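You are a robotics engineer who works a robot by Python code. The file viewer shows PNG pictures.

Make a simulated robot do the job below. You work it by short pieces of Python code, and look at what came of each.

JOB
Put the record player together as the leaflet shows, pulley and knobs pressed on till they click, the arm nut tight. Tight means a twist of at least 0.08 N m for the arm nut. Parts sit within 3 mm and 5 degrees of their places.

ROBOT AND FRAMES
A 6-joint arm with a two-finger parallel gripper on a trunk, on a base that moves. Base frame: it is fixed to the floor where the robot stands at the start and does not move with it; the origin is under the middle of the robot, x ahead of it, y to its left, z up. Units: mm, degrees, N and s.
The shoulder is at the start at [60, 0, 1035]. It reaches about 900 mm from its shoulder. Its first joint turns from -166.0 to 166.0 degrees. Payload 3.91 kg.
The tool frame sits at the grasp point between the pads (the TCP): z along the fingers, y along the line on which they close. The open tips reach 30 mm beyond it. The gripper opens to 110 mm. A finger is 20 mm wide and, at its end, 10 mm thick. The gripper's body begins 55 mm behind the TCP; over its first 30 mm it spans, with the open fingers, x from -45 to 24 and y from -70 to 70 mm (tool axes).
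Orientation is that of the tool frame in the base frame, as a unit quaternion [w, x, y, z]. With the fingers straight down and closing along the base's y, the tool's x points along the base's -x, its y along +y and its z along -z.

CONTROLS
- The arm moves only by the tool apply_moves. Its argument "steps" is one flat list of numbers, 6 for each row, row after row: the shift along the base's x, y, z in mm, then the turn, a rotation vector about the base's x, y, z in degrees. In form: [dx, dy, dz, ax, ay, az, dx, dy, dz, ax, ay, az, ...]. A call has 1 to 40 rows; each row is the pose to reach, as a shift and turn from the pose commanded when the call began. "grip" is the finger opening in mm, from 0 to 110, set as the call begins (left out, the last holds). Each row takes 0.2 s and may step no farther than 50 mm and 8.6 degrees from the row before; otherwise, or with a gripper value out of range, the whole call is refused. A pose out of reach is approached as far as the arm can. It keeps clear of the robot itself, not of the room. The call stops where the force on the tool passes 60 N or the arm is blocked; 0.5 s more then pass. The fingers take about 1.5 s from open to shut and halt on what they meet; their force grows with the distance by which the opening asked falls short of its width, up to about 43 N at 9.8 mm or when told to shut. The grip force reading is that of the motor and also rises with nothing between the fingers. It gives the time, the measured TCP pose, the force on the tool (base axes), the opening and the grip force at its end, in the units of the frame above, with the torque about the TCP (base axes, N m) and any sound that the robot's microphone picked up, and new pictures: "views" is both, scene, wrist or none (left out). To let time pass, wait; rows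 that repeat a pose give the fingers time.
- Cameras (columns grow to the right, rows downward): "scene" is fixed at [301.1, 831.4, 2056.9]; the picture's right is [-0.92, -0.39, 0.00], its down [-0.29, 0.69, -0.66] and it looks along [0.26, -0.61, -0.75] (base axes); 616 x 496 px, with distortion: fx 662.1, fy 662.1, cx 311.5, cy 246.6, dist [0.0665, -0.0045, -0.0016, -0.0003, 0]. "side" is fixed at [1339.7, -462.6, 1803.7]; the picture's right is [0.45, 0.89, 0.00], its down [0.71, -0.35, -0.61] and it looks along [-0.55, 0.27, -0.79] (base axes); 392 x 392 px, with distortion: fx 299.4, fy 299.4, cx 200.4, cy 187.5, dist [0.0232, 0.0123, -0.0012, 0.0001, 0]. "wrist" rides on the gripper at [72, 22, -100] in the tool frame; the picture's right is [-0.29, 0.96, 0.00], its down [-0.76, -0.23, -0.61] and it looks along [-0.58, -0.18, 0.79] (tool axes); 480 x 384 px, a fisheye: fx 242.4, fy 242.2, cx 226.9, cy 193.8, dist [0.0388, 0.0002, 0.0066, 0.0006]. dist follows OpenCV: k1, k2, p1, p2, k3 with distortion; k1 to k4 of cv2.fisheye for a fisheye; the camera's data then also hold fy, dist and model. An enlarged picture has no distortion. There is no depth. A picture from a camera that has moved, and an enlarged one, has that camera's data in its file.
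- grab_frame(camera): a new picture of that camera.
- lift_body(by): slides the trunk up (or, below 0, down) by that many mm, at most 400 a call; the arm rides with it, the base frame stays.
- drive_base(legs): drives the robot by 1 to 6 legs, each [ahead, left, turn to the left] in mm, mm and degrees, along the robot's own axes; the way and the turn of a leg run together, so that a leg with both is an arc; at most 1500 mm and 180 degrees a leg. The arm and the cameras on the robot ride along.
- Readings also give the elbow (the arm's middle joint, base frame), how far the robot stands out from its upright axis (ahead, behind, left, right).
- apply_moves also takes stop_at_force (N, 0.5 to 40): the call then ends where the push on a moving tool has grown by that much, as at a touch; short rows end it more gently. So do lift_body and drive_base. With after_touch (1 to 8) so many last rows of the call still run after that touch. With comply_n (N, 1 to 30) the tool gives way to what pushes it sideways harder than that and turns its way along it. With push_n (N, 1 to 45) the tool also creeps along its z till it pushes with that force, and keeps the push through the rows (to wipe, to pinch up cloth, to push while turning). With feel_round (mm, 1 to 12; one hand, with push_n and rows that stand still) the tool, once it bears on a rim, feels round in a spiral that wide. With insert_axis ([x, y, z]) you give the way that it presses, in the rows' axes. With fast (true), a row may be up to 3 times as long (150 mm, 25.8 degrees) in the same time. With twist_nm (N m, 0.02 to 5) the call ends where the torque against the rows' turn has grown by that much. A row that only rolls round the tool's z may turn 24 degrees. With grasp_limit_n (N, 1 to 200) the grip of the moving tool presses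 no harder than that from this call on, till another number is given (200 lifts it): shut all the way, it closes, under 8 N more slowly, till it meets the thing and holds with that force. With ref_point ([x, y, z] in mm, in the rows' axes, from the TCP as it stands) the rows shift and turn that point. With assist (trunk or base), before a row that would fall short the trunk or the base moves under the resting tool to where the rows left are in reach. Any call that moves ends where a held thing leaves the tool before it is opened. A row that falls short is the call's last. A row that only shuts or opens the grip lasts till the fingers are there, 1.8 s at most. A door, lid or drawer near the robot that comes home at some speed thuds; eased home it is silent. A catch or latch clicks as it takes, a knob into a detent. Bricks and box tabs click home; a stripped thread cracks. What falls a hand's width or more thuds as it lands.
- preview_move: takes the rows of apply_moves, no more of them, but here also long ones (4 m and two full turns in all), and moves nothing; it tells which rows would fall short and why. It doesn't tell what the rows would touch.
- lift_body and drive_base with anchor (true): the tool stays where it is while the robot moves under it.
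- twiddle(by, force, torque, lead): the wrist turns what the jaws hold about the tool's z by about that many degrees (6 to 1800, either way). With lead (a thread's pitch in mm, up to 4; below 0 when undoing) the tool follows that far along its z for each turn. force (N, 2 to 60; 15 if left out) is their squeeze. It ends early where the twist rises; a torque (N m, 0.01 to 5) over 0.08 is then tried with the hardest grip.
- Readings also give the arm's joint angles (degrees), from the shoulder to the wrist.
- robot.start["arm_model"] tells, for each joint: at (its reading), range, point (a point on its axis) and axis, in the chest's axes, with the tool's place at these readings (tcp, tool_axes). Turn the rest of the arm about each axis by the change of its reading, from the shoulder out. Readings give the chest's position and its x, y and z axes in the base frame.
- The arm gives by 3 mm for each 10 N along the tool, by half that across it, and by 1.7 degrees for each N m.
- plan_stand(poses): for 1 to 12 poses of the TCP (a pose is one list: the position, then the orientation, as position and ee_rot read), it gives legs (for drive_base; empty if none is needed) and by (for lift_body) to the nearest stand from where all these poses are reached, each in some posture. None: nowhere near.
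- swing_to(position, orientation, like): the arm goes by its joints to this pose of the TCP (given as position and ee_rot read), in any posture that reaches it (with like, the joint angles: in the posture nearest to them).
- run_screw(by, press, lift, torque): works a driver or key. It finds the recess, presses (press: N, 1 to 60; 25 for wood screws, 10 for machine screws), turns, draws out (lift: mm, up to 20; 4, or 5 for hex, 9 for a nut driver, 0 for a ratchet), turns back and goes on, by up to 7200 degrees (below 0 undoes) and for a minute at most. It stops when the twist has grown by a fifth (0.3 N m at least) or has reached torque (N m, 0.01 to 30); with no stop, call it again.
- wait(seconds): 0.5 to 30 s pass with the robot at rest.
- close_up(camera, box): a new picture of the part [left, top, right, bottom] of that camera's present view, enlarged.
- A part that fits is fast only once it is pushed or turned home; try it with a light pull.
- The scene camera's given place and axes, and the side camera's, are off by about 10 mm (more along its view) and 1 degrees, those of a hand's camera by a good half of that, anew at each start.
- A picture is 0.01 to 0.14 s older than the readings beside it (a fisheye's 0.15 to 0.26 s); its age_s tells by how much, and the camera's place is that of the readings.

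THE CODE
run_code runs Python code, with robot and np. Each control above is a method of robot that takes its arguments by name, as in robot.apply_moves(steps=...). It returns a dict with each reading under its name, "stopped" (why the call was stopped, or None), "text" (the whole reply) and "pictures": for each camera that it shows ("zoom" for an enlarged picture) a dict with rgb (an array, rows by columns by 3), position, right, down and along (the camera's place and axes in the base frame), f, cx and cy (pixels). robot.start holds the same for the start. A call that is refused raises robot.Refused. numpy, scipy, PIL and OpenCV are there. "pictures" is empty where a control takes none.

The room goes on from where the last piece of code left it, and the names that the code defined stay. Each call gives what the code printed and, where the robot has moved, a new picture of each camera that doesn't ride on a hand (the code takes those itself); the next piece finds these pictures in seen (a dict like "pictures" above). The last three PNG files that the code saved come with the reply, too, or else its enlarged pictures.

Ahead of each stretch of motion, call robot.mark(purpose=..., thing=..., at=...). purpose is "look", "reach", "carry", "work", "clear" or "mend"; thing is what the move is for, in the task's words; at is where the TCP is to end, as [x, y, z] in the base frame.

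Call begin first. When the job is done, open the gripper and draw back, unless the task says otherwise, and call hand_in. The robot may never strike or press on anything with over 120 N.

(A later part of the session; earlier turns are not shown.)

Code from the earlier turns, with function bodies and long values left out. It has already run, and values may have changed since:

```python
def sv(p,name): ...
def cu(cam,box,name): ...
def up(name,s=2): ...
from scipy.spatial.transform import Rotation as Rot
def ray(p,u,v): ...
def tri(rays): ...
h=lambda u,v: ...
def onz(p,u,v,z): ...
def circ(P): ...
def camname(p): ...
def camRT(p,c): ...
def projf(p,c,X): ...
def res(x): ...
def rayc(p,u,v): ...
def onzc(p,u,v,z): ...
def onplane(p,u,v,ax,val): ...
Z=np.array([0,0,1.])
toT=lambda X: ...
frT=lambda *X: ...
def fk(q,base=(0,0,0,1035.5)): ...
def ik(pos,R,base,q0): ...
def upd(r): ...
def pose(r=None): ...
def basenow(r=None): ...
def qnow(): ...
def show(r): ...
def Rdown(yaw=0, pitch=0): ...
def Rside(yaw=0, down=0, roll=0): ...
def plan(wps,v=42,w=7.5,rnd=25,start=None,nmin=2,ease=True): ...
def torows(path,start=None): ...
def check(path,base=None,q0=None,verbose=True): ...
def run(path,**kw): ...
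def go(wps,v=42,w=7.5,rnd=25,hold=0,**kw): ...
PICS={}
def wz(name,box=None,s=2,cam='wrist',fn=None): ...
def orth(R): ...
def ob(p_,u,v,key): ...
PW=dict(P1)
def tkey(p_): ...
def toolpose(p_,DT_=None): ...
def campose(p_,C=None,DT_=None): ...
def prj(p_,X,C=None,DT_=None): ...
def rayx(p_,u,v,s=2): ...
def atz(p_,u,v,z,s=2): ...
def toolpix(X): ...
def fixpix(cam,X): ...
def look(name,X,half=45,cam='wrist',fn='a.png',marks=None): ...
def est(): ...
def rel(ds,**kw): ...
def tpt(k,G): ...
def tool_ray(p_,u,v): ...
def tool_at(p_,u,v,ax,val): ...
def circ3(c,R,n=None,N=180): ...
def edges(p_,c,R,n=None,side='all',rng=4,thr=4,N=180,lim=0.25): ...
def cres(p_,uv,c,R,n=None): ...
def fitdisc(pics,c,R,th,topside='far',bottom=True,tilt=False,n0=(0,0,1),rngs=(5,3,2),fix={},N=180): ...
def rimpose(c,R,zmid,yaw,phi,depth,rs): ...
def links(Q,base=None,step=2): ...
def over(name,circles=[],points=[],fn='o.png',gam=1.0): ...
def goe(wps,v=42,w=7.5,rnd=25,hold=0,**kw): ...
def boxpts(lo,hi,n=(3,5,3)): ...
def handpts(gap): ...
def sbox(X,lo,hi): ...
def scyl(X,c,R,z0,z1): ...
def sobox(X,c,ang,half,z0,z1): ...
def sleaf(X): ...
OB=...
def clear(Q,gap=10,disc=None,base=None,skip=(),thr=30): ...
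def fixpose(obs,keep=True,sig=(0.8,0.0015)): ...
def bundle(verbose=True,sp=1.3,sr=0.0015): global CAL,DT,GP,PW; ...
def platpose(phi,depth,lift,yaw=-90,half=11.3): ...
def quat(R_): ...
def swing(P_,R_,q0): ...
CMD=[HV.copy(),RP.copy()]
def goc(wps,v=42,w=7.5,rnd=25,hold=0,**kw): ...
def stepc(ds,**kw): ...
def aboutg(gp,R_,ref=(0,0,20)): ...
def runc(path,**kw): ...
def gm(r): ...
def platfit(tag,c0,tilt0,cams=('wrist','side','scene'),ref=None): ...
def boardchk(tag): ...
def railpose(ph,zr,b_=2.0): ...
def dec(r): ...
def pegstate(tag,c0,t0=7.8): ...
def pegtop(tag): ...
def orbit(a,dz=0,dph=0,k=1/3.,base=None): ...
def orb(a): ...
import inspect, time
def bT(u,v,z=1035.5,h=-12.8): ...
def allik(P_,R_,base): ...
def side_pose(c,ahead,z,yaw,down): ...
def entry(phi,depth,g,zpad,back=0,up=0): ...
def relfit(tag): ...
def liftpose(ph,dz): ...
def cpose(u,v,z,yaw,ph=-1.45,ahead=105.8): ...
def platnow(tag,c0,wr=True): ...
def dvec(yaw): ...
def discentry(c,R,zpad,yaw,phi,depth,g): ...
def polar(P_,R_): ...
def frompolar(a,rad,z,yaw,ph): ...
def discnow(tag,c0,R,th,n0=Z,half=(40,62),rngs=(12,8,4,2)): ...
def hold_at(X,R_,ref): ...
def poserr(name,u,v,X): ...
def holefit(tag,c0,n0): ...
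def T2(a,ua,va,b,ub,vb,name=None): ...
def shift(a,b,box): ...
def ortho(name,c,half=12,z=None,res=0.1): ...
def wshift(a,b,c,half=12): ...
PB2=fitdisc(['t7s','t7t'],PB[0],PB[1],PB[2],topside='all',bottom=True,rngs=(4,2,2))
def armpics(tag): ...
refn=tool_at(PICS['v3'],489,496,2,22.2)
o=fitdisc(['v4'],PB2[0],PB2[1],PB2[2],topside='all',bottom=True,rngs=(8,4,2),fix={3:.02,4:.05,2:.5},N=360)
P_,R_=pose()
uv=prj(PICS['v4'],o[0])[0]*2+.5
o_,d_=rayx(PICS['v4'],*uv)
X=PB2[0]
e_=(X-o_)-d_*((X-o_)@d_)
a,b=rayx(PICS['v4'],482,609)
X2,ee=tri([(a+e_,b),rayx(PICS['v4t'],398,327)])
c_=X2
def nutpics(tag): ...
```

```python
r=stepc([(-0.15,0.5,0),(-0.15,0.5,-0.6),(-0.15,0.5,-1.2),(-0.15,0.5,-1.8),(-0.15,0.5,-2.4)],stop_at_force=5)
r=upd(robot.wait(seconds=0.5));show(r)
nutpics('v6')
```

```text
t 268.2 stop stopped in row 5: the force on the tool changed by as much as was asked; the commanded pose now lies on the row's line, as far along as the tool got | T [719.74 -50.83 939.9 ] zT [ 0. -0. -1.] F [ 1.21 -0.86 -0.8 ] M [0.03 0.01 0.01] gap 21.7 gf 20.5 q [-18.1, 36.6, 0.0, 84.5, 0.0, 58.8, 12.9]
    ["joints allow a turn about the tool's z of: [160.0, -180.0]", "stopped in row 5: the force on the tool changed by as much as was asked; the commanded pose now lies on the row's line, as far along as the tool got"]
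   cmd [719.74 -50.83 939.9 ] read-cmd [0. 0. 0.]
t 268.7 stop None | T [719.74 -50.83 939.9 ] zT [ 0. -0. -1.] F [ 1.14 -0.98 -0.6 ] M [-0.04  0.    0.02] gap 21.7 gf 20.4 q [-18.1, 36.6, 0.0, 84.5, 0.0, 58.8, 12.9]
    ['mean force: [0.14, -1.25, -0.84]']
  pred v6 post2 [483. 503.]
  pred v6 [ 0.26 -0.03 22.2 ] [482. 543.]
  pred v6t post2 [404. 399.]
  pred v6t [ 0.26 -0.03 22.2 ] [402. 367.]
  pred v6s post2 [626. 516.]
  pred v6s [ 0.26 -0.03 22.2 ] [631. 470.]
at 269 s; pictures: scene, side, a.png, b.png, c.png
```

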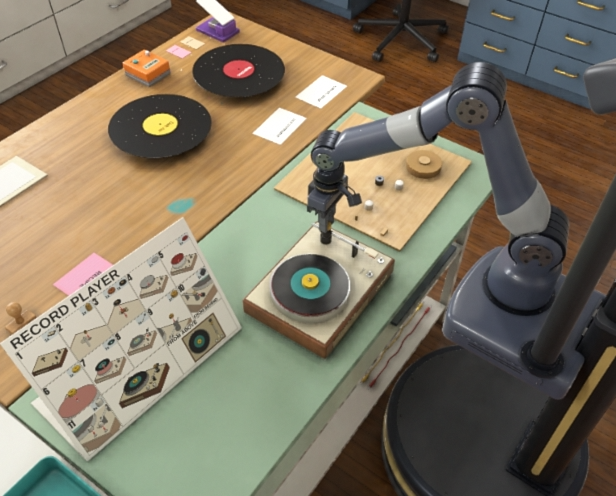

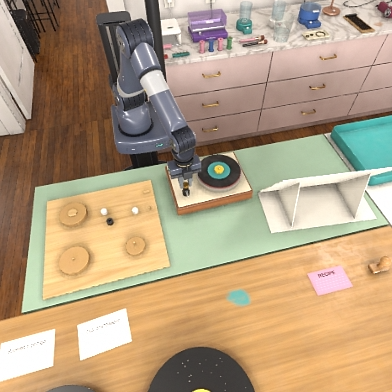

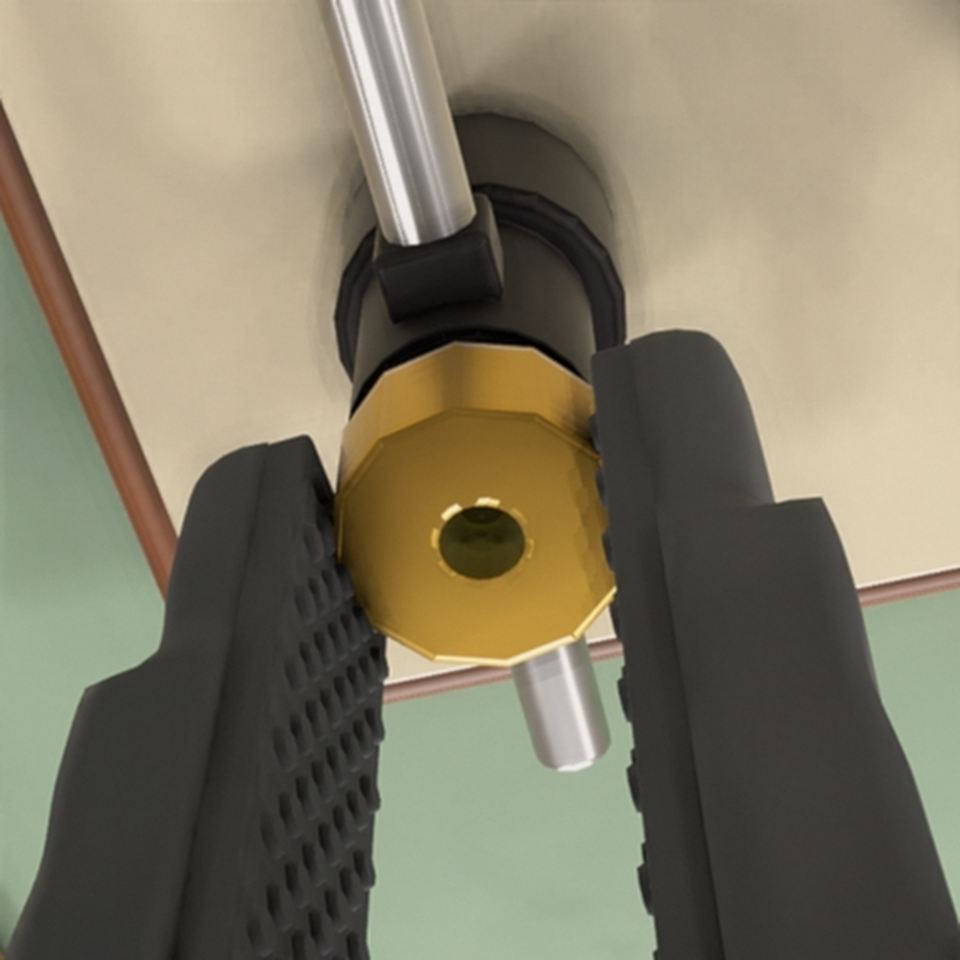

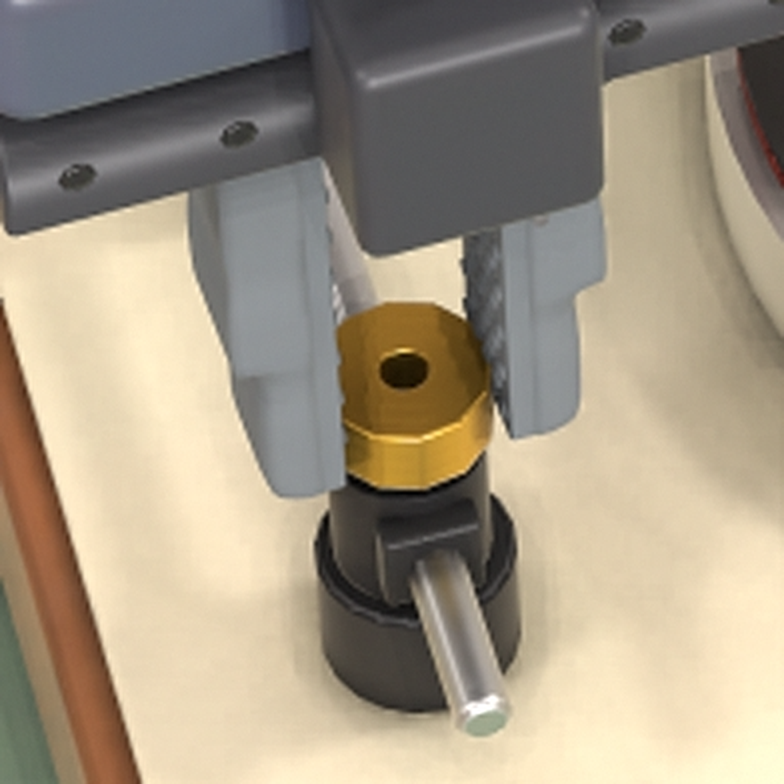

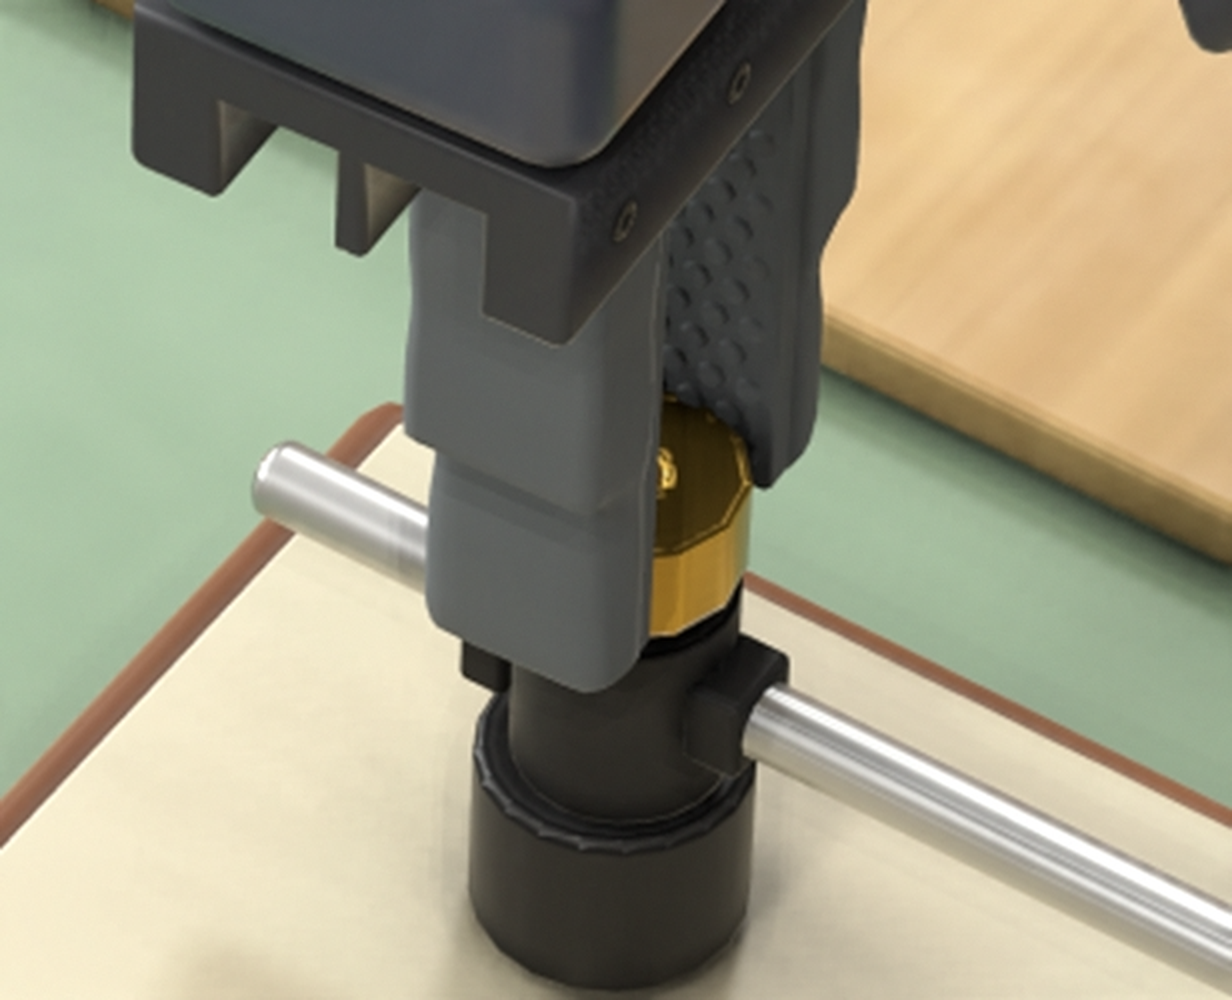

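```python
robot.mark(purpose='work',thing='arm nut',at=[float(a) for a in CMD[0]-Z*3.6])
r=upd(robot.twiddle(by=1800,force=15,torque=0.14,lead=1.0));show(r);print(r['text'])
CMD[0],CMD[1]=pose()
time.sleep(.6);nutpics('v7')
```

```text
t 341.5 stop the twist at the wrist rose to the torque asked for | T [719.34 -49.48 938.9 ] zT [-0. -0. -1.] F [-0.15 -0.24  0.1 ] M [-0.01 -0.    0.  ] gap 35.0 gf 0.1 q [-18.2, 36.8, 0.0, 84.3, -0.2, 59.1, -31.1]
    ['mean force: [-0.05, -0.21, 0.04]', 'fingers rolled: 1082.0', 'strokes: 9', 'stopped: the twist at the wrist rose to the torque asked for']
time_s: 341.5
position: [692.2, -201.9, 938.9]
ee_rot: [-0.002, -0.317, 0.949, -0.001]
contact_force: [-0.2, -0.2, 0.1]
mean force: [-0.05, -0.21, 0.04]
moment: [-0.01, 0.0, 0.0]
finger_gap: 35.0
grip_force: 0.1
joint angles: [-18.2, 36.8, 0.0, 84.3, -0.2, 59.1, -31.1]
elbow: [421.5, -228.7, 1344.1]
trunk travel left (down, up): [-475.0, 115.0]
robot x, y, heading: [168.7, -236.8, -12.6]
stands out: [562.0, 296.0, 296.0, 296.0]
chest position: [170.7, -235.2, 1035.3]
chest axes: [[0.9762, -0.2169, -0.0008], [0.2169, 0.9762, -0.0008], [0.0009, 0.0006, 1.0]]
fingers rolled: 1082.0
strokes: 9
stopped: the twist at the wrist rose to the torque asked for
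  pred v7 post2 [490. 498.]
  pred v7 [ 0.26 -0.03 22.2 ] [507. 535.]
  pred v7t post2 [404. 399.]
  pred v7t [ 0.26 -0.03 22.2 ] [410. 368.]
  pred v7s post2 [626. 516.]
  pred v7s [ 0.26 -0.03 22.2 ] [627. 485.]
at 342 s; pictures: scene, side, a.png, b.png, c.png
```

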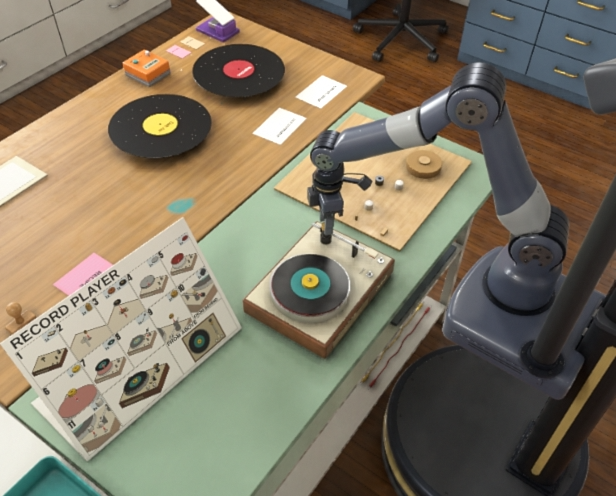

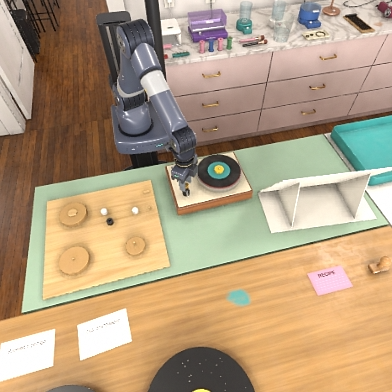

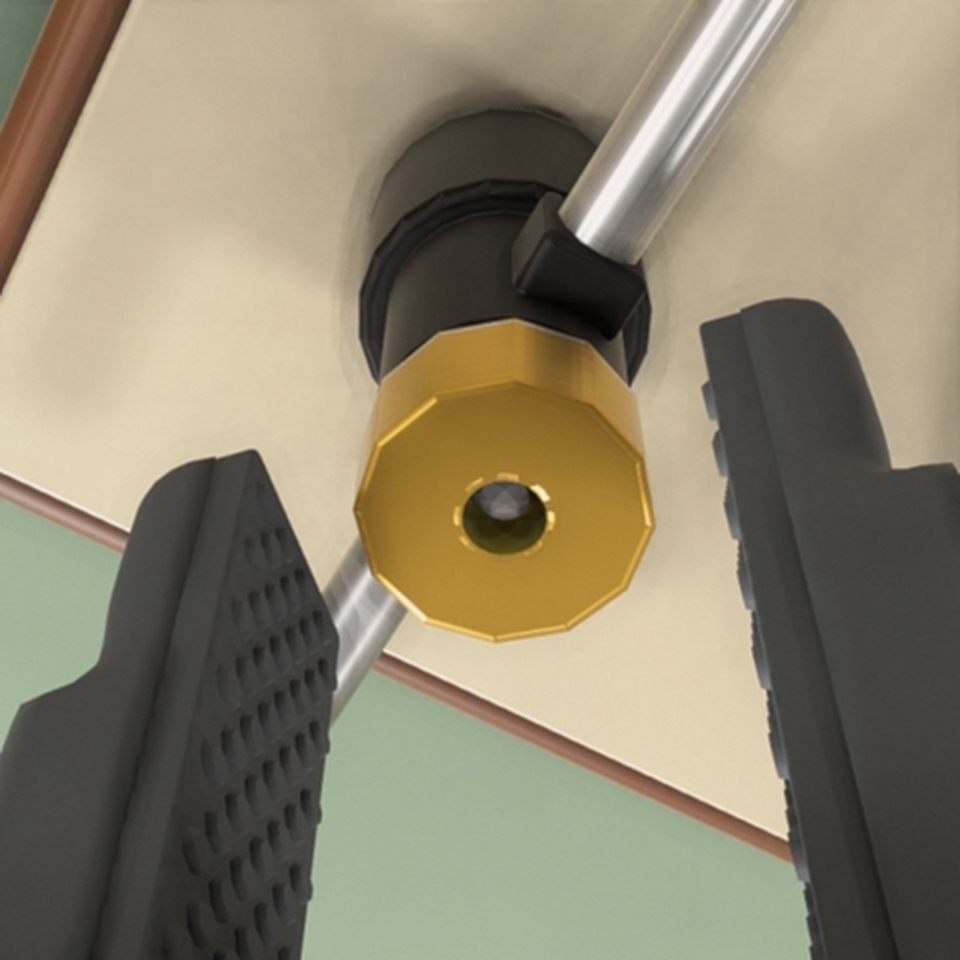

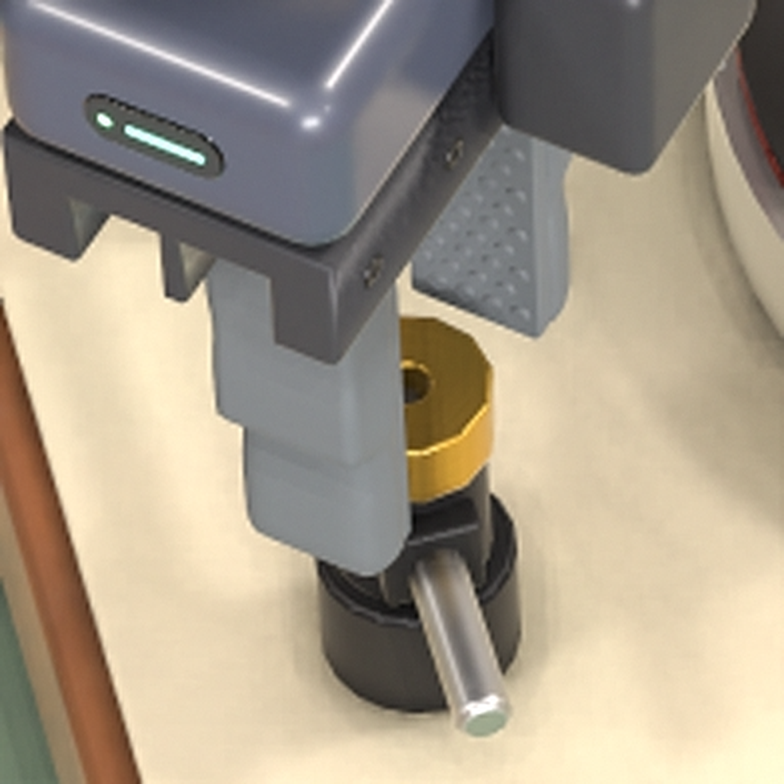

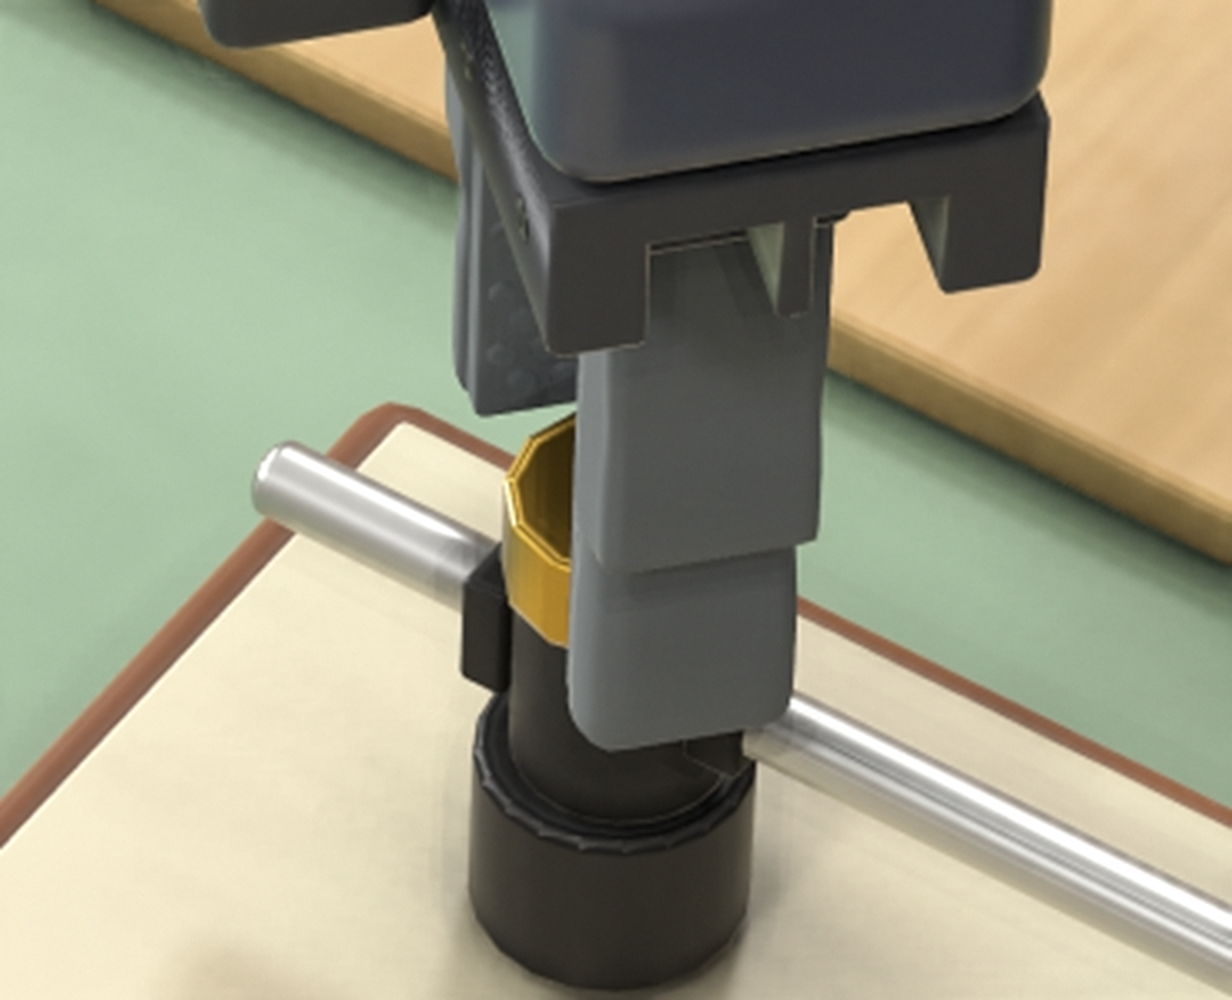

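```python
C0=frT(749.5,-355,827)
look('w5t',C0,12,cam='side',fn='b.png');look('w5s',C0,16,cam='scene',fn='c.png')
def Rcw(rho,al=55,yaw=1.85):
    return Rot.from_rotvec(np.radians(rho)*dvec(yaw)).as_matrix()@Rdown(180+yaw,90-al)
refc=(0,0,22)
for g_ in (70,90,110,130): print('pick',g_,allik(*hold_at(C0-Z*9,Rdown(g_,-55),refc),basenow()))
for al in (50,55,60):
  for rho in (-15,0,15,30):
    print('place',al,rho,toT(Rcw(rho,al)[:,2]),allik(*hold_at(frT(775,-49,892.3),Rcw(rho,al),refc),basenow()),allik(*hold_at(frT(744,-50,892.3),Rcw(rho,al),refc),basenow()))
```

```text
pick 70 [[-2, 66, 69, -51, 79, -42], [-2, 66, 69, 129, -79, 138]]
pick 90 [[-3, 61, 84, -66, 64, -40], [-3, 61, 84, 114, -64, 140]]
pick 110 [[-2, 56, 97, -88, 51, -33], [-2, 56, 97, 92, -51, 147]]
pick 130 [[3, 53, 108, -120, 44, -20], [3, 53, 108, 60, -44, 160]]
place 50 -15 [-0.64 -0.22 -0.74] [] [[-18, 70, 38, -1, 115, -159]]
place 50 0 [-0.64 -0.02 -0.77] [] [[-14, 67, 42, 8, 110, -168]]
place 50 15 [-0.65  0.18 -0.74] [[-9, 72, 33, -162, -114, 3]] [[-10, 66, 45, -163, -108, 2]]
place 50 30 [-0.65  0.36 -0.66] [[-6, 73, 35, -153, -113, -6]] [[-6, 67, 47, -154, -107, -9], [-6, 67, 47, 26, 107, 171]]
place 55 -15 [-0.57 -0.23 -0.79] [[-18, 72, 31, -3, 114, -160]] [[-18, 66, 43, -3, 108, -159]]
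place 55 0 [-0.57 -0.02 -0.82] [[-14, 69, 36, 7, 109, -168]] [[-14, 63, 47, 7, 104, -168]]
place 55 15 [-0.58  0.19 -0.79] [[-9, 68, 39, -163, -106, 2]] [[-10, 63, 50, -163, -101, 1]]
place 55 30 [-0.59  0.39 -0.71] [[-5, 69, 41, -153, -106, -7]] [[-5, 64, 52, -153, -101, -10], [-6, 63, 52, 27, 101, 170]]
place 60 -15 [-0.49 -0.24 -0.84] [[-18, 68, 38, -5, 107, -160]] [[-19, 62, 48, -4, 102, -159]]
place 60 0 [-0.5  -0.02 -0.87] [[-14, 65, 42, 6, 102, -168]] [[-15, 60, 53, 6, 97, -168]]
place 60 15 [-0.51  0.21 -0.84] [[-9, 64, 45, -163, -99, 2]] [[-10, 59, 55, -163, -95, 0]]
place 60 30 [-0.51  0.42 -0.75] [[-5, 65, 47, -152, -99, -9], [-5, 65, 47, 28, 99, 171]] [[-5, 60, 57, -153, -95, -11], [-5, 60, 57, 27, 95, 169]]
at 342 s; pictures: b.png, c.png
```

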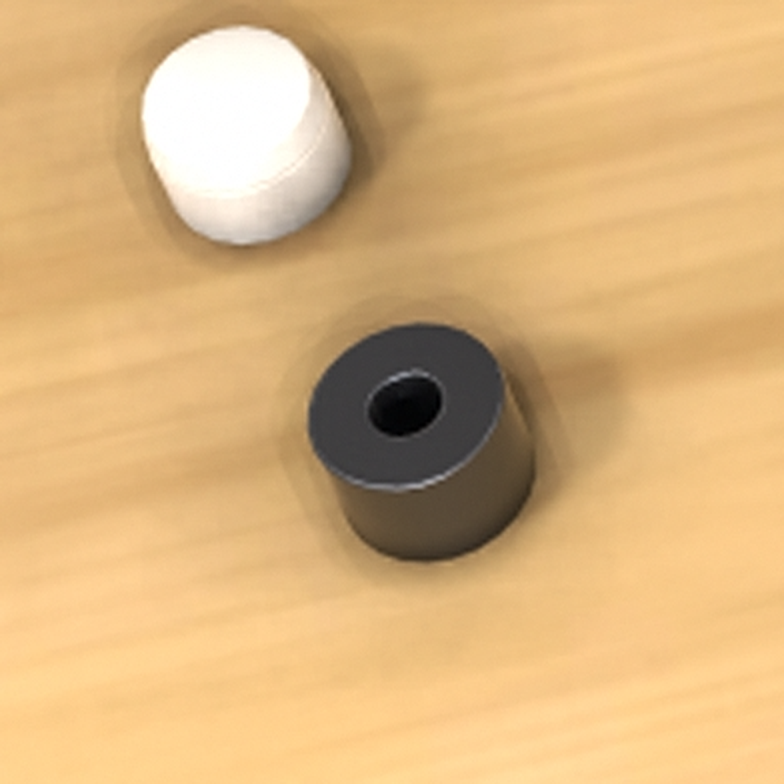

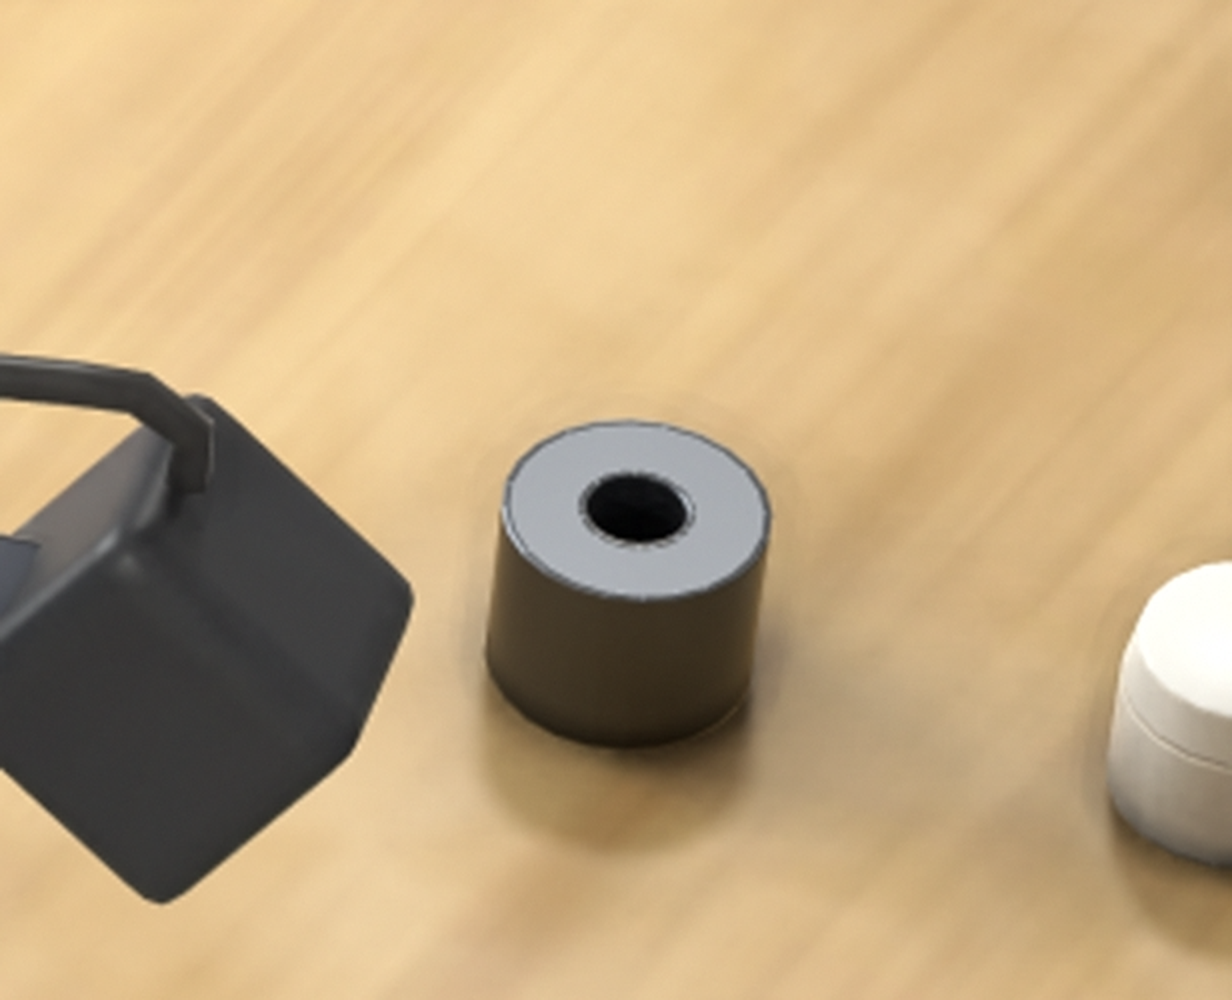

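```python
CW=fitdisc(['w5t','w5s'],T2('w5t',405,403,'w5s',637,509),12,20,topside='all',bottom=True,rngs=(6,3,2))
_=fitdisc(['w5t','w5s'],CW[0],4.4,20,topside='all',bottom=False,rngs=(3,2,2))
OB['cw']=lambda X:scyl(X,tuple(toT(CW[0])[:2]),12,807,828);OB.pop('nut',None)
OB['tonearm']=lambda X:np.minimum(sbox(X,(578,-64,880),(762,-42,899)),scyl(X,(719.8,-51),12,857,915))
refc=np.array([-5.7,0,23.0]);Rc=Rdown(90,-55);Pc,_=hold_at(CW[0]*[1,1,0]+Z*818.3,Rc,refc);print(toT(Pc))
wps=[(CMD[0]+Z*42,Rdown(50,0)),(frT(735,-150,975),Rdown(65,-17)),(Pc+frT(0,35,85),Rdown(86,-48)),(Pc+frT(0,6,28),Rc),(Pc+Z*3,Rc)]
path=plan(wps,v=42,w=7.5,rnd=22,start=tuple(CMD));Q,e=check(path);clear(Q,gap=36,thr=28)
print(robot.preview_move(steps=torows(path,tuple(CMD)))['text'])
```

```text
None [ 748.98 -354.68  826.74] 0.02
disc c [ 749.16 -354.75  826.88] R 11.66 th 18.33 n [-0.0, -0.0, 1.0] npts [160, 161, 75, 75] med 0.08
disc c [ 749.17 -354.77  826.53] R 4.37 th 20.00 n [-0.0, -0.0, 1.0] npts [177, 160] med 0.06
[ 749.16 -339.18  836.16]
rows 13 ik err 0.0 qmin [-18.  34.  77. -66.  61. -54.] qmax [ -3.  60.  85.  -0.  76. -31.] end [ -3.  60.  84. -66.  64. -41.] maxstep 8.0
clearances {('fing', 'post'): (10.1, 0), ('fing', 'tonearm'): (8.5, 0), ('box', 'knobB'): (10.0, 12), ('fing', 'table'): (12.8, 12), ('fing', 'board'): (5.8, 12), ('fing', 'cw'): (6.0, 11), ('fing', 'knobA'): (13.8, 12), ('rail', 'knobB'): (27.6, 12)}
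every row is in reach
at 342 s; pictures: scene, side
```

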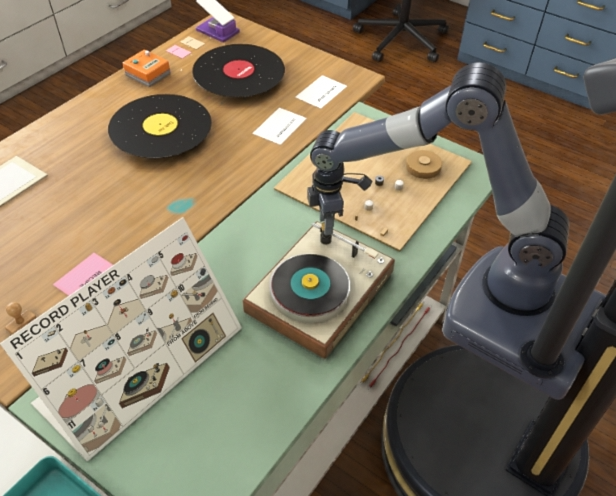

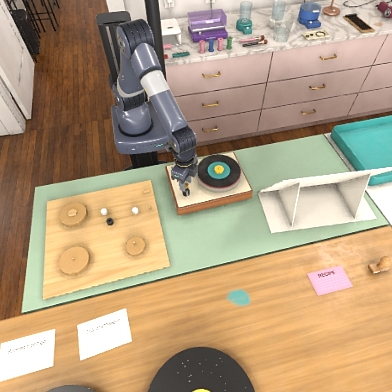

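```python
Rc=Rdown(82,-55);Pc,_=hold_at(CW[0]*[1,1,0]+Z*818.3,Rc,refc)
wps=[(CMD[0]+Z*45,Rdown(50,0)),(frT(735,-150,978),Rdown(62,-17)),(Pc+frT(3,35,85),Rdown(79,-48)),(Pc+frT(1,6,28),Rc),(Pc+Z*4,Rc)]
path=plan(wps,v=42,w=7.5,rnd=22,start=tuple(CMD));Q,e=check(path);clear(Q,gap=36,thr=20)
robot.mark(purpose='reach',thing='counterweight',at=[float(a) for a in Pc])
r=runc(path,grip=36)
time.sleep(.7)
look('x1',CW[0],70,fn='a.png');print(prj(PICS['x1'],CW[0])[0]*2+.5)
look('x1t',frT(730,-51,900),16,cam='side',fn='b.png')
look('x1s',frT(730,-51,900),22,cam='scene',fn='c.png')
```

```text
rows 13 ik err 0.0 qmin [-18.  33.  76. -59.  61. -52.] qmax [ -3.  62.  84.  -0.  77. -31.] end [ -3.  62.  79. -59.  70. -42.] maxstep 7.0
clearances {('fing', 'post'): (9.2, 0), ('fing', 'tonearm'): (7.7, 0), ('fing', 'board'): (6.8, 12), ('fing', 'cw'): (5.9, 11), ('fing', 'knobA'): (13.4, 12), ('box', 'knobB'): (17.7, 12), ('fing', 'table'): (13.8, 12)}
t 344.5 stop None | T [ 752.39 -340.33  841.6 ] zT [-0.12 -0.81 -0.58] F [-0.56  0.7   0.4 ] M [-0.02  0.03 -0.02] gap 35.8 gf 0.1 q [-2.4, 61.4, 0.0, 78.4, -58.9, 69.7, -42.8]
    ["joints allow a turn about the tool's z of: [210.0, -130.0]"]
   cmd [ 751.33 -339.33  840.16] read-cmd [ 1.07 -1.    1.44]
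[484.77 492.59]
at 344 s; pictures: scene, side, a.png, b.png, c.png
```

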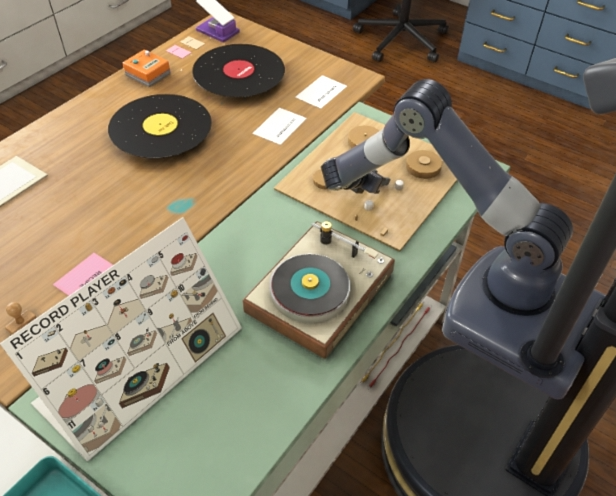

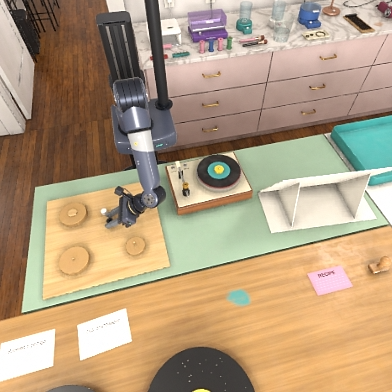

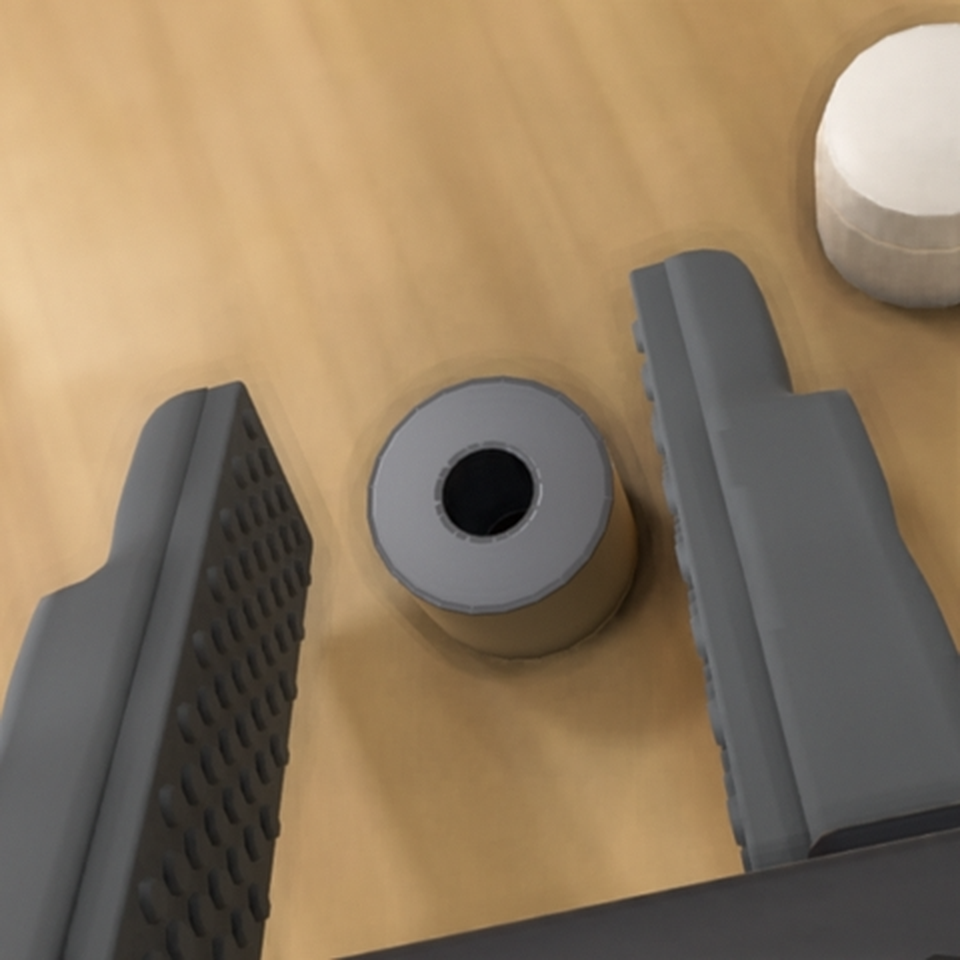

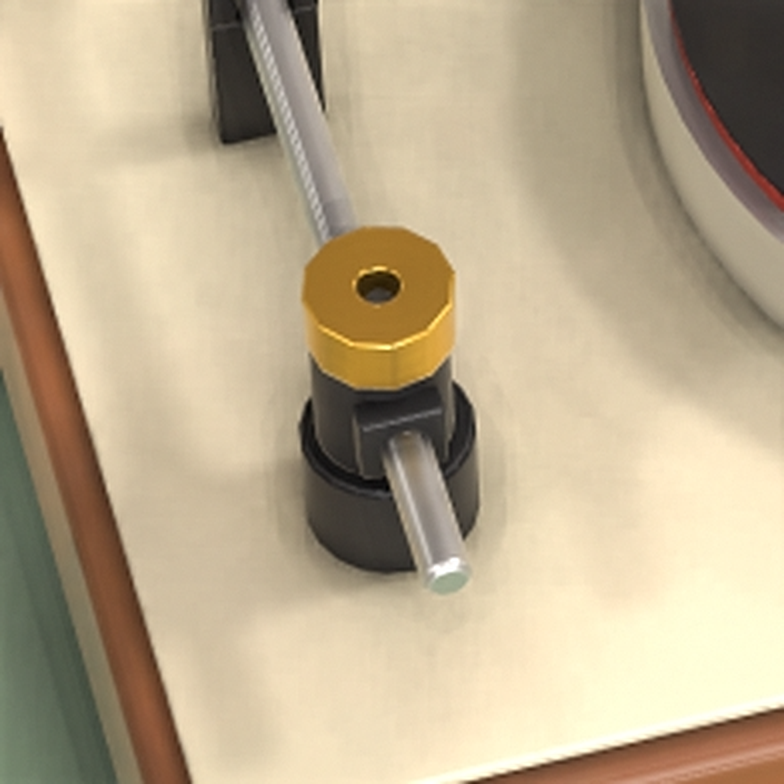

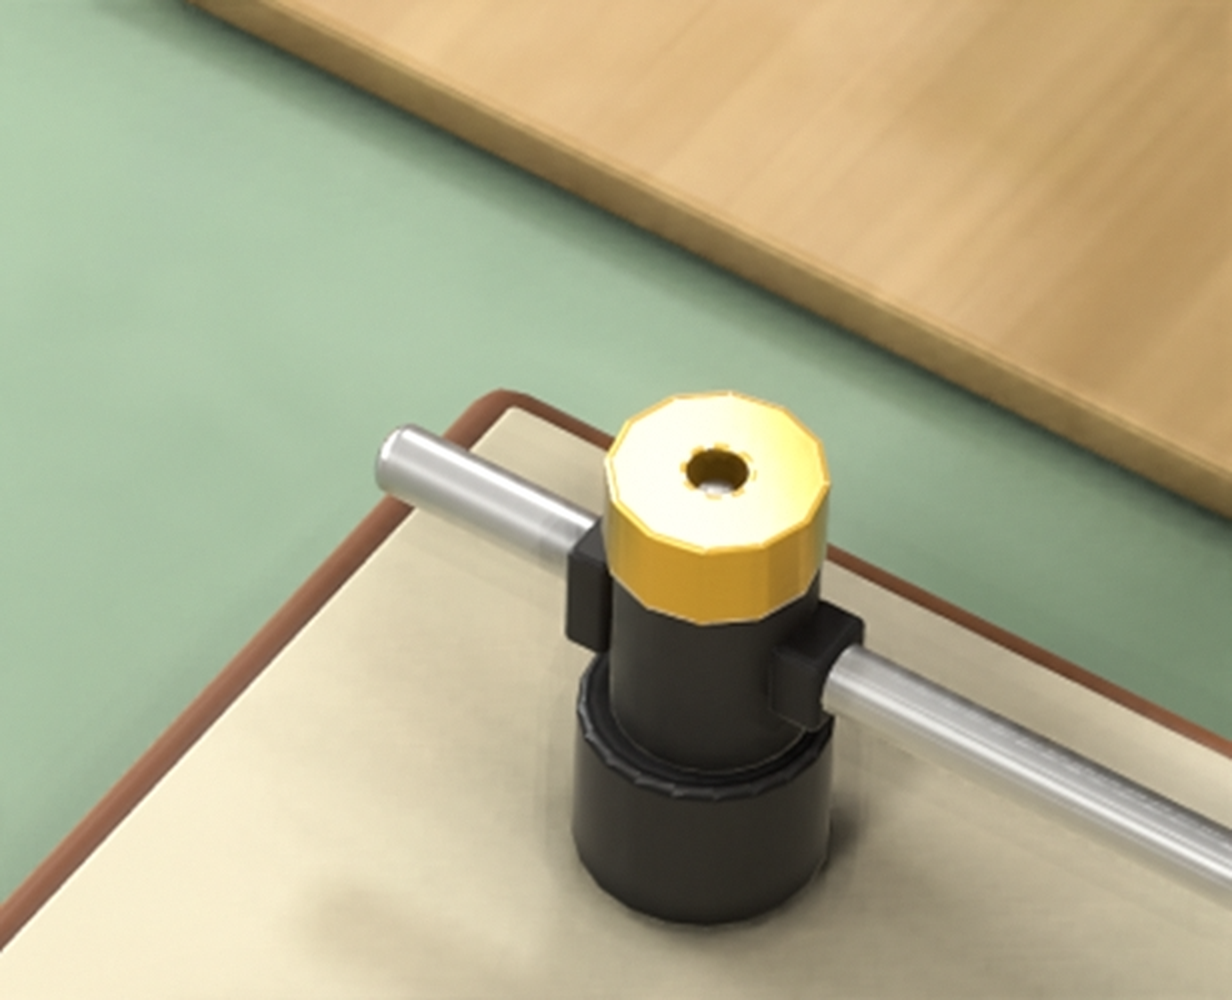

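```python
T2('x1t',378,287,'x1s',717,470,'nuttop');T2('x1t',448,579,'x1s',388,456,'tailend')
r=stepc([(-0.4,0.3,-2),(-0.7,0.5,-3.7),(-0.7,0.5,-4.5)],stop_at_force=4)
r=stepc([(0,0,0)],grip=0,grasp_limit_n=35)
time.sleep(.7)
look('x2',CW[0],70,fn='a.png');print(prj(PICS['x2'],CW[0])[0]*2+.5)
look('x2t',CW[0],14,cam='side',fn='b.png');print(prj(PICS['x2t'],CW[0])[0]*2+.5)
ta=dvec(1.85)
for n,fn in (('x1s','c.png'),):
    over(n,[(PW['tailend']-ta*1,3.9,ta),(PW['tailend']-ta*14,3.9,ta),(PW['tailend']-ta*27,3.9,ta)],[PW['tailend']],fn=fn)
```

```text
nuttop [719.86 -50.93 914.31] 0.06
tailend [760.84 -49.65 892.14] 0.26
t 345.3 stop None | T [ 751.18 -341.31  837.2 ] zT [-0.11 -0.81 -0.58] F [0.17 0.14 0.3 ] M [ 0.   -0.01  0.02] gap 35.8 gf 0.2 q [-2.4, 61.7, 0.0, 78.6, -59.1, 69.3, -42.3]
    ["joints allow a turn about the tool's z of: [210.0, -130.0]"]
   cmd [ 750.63 -338.83  835.66] read-cmd [ 0.55 -2.48  1.54]
t 346.3 stop None | T [ 752.31 -339.02  837.1 ] zT [-0.12 -0.81 -0.57] F [-0.02  0.1   1.9 ] M [-0.02 -0.01  0.01] gap 22.5 gf 33.4 q [-2.5, 61.9, 0.0, 78.4, -59.1, 69.6, -42.4]
    ['mean force: [-0.13, 0.19, 0.63]', "joints allow a turn about the tool's z of: [210.0, -130.0]"]
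   cmd [ 750.63 -338.83  835.66] read-cmd [ 1.68 -0.18  1.44]
[482.95 499.8 ]
[402.09 402.87]
at 346 s; pictures: scene, side, a.png, b.png, c.png
```

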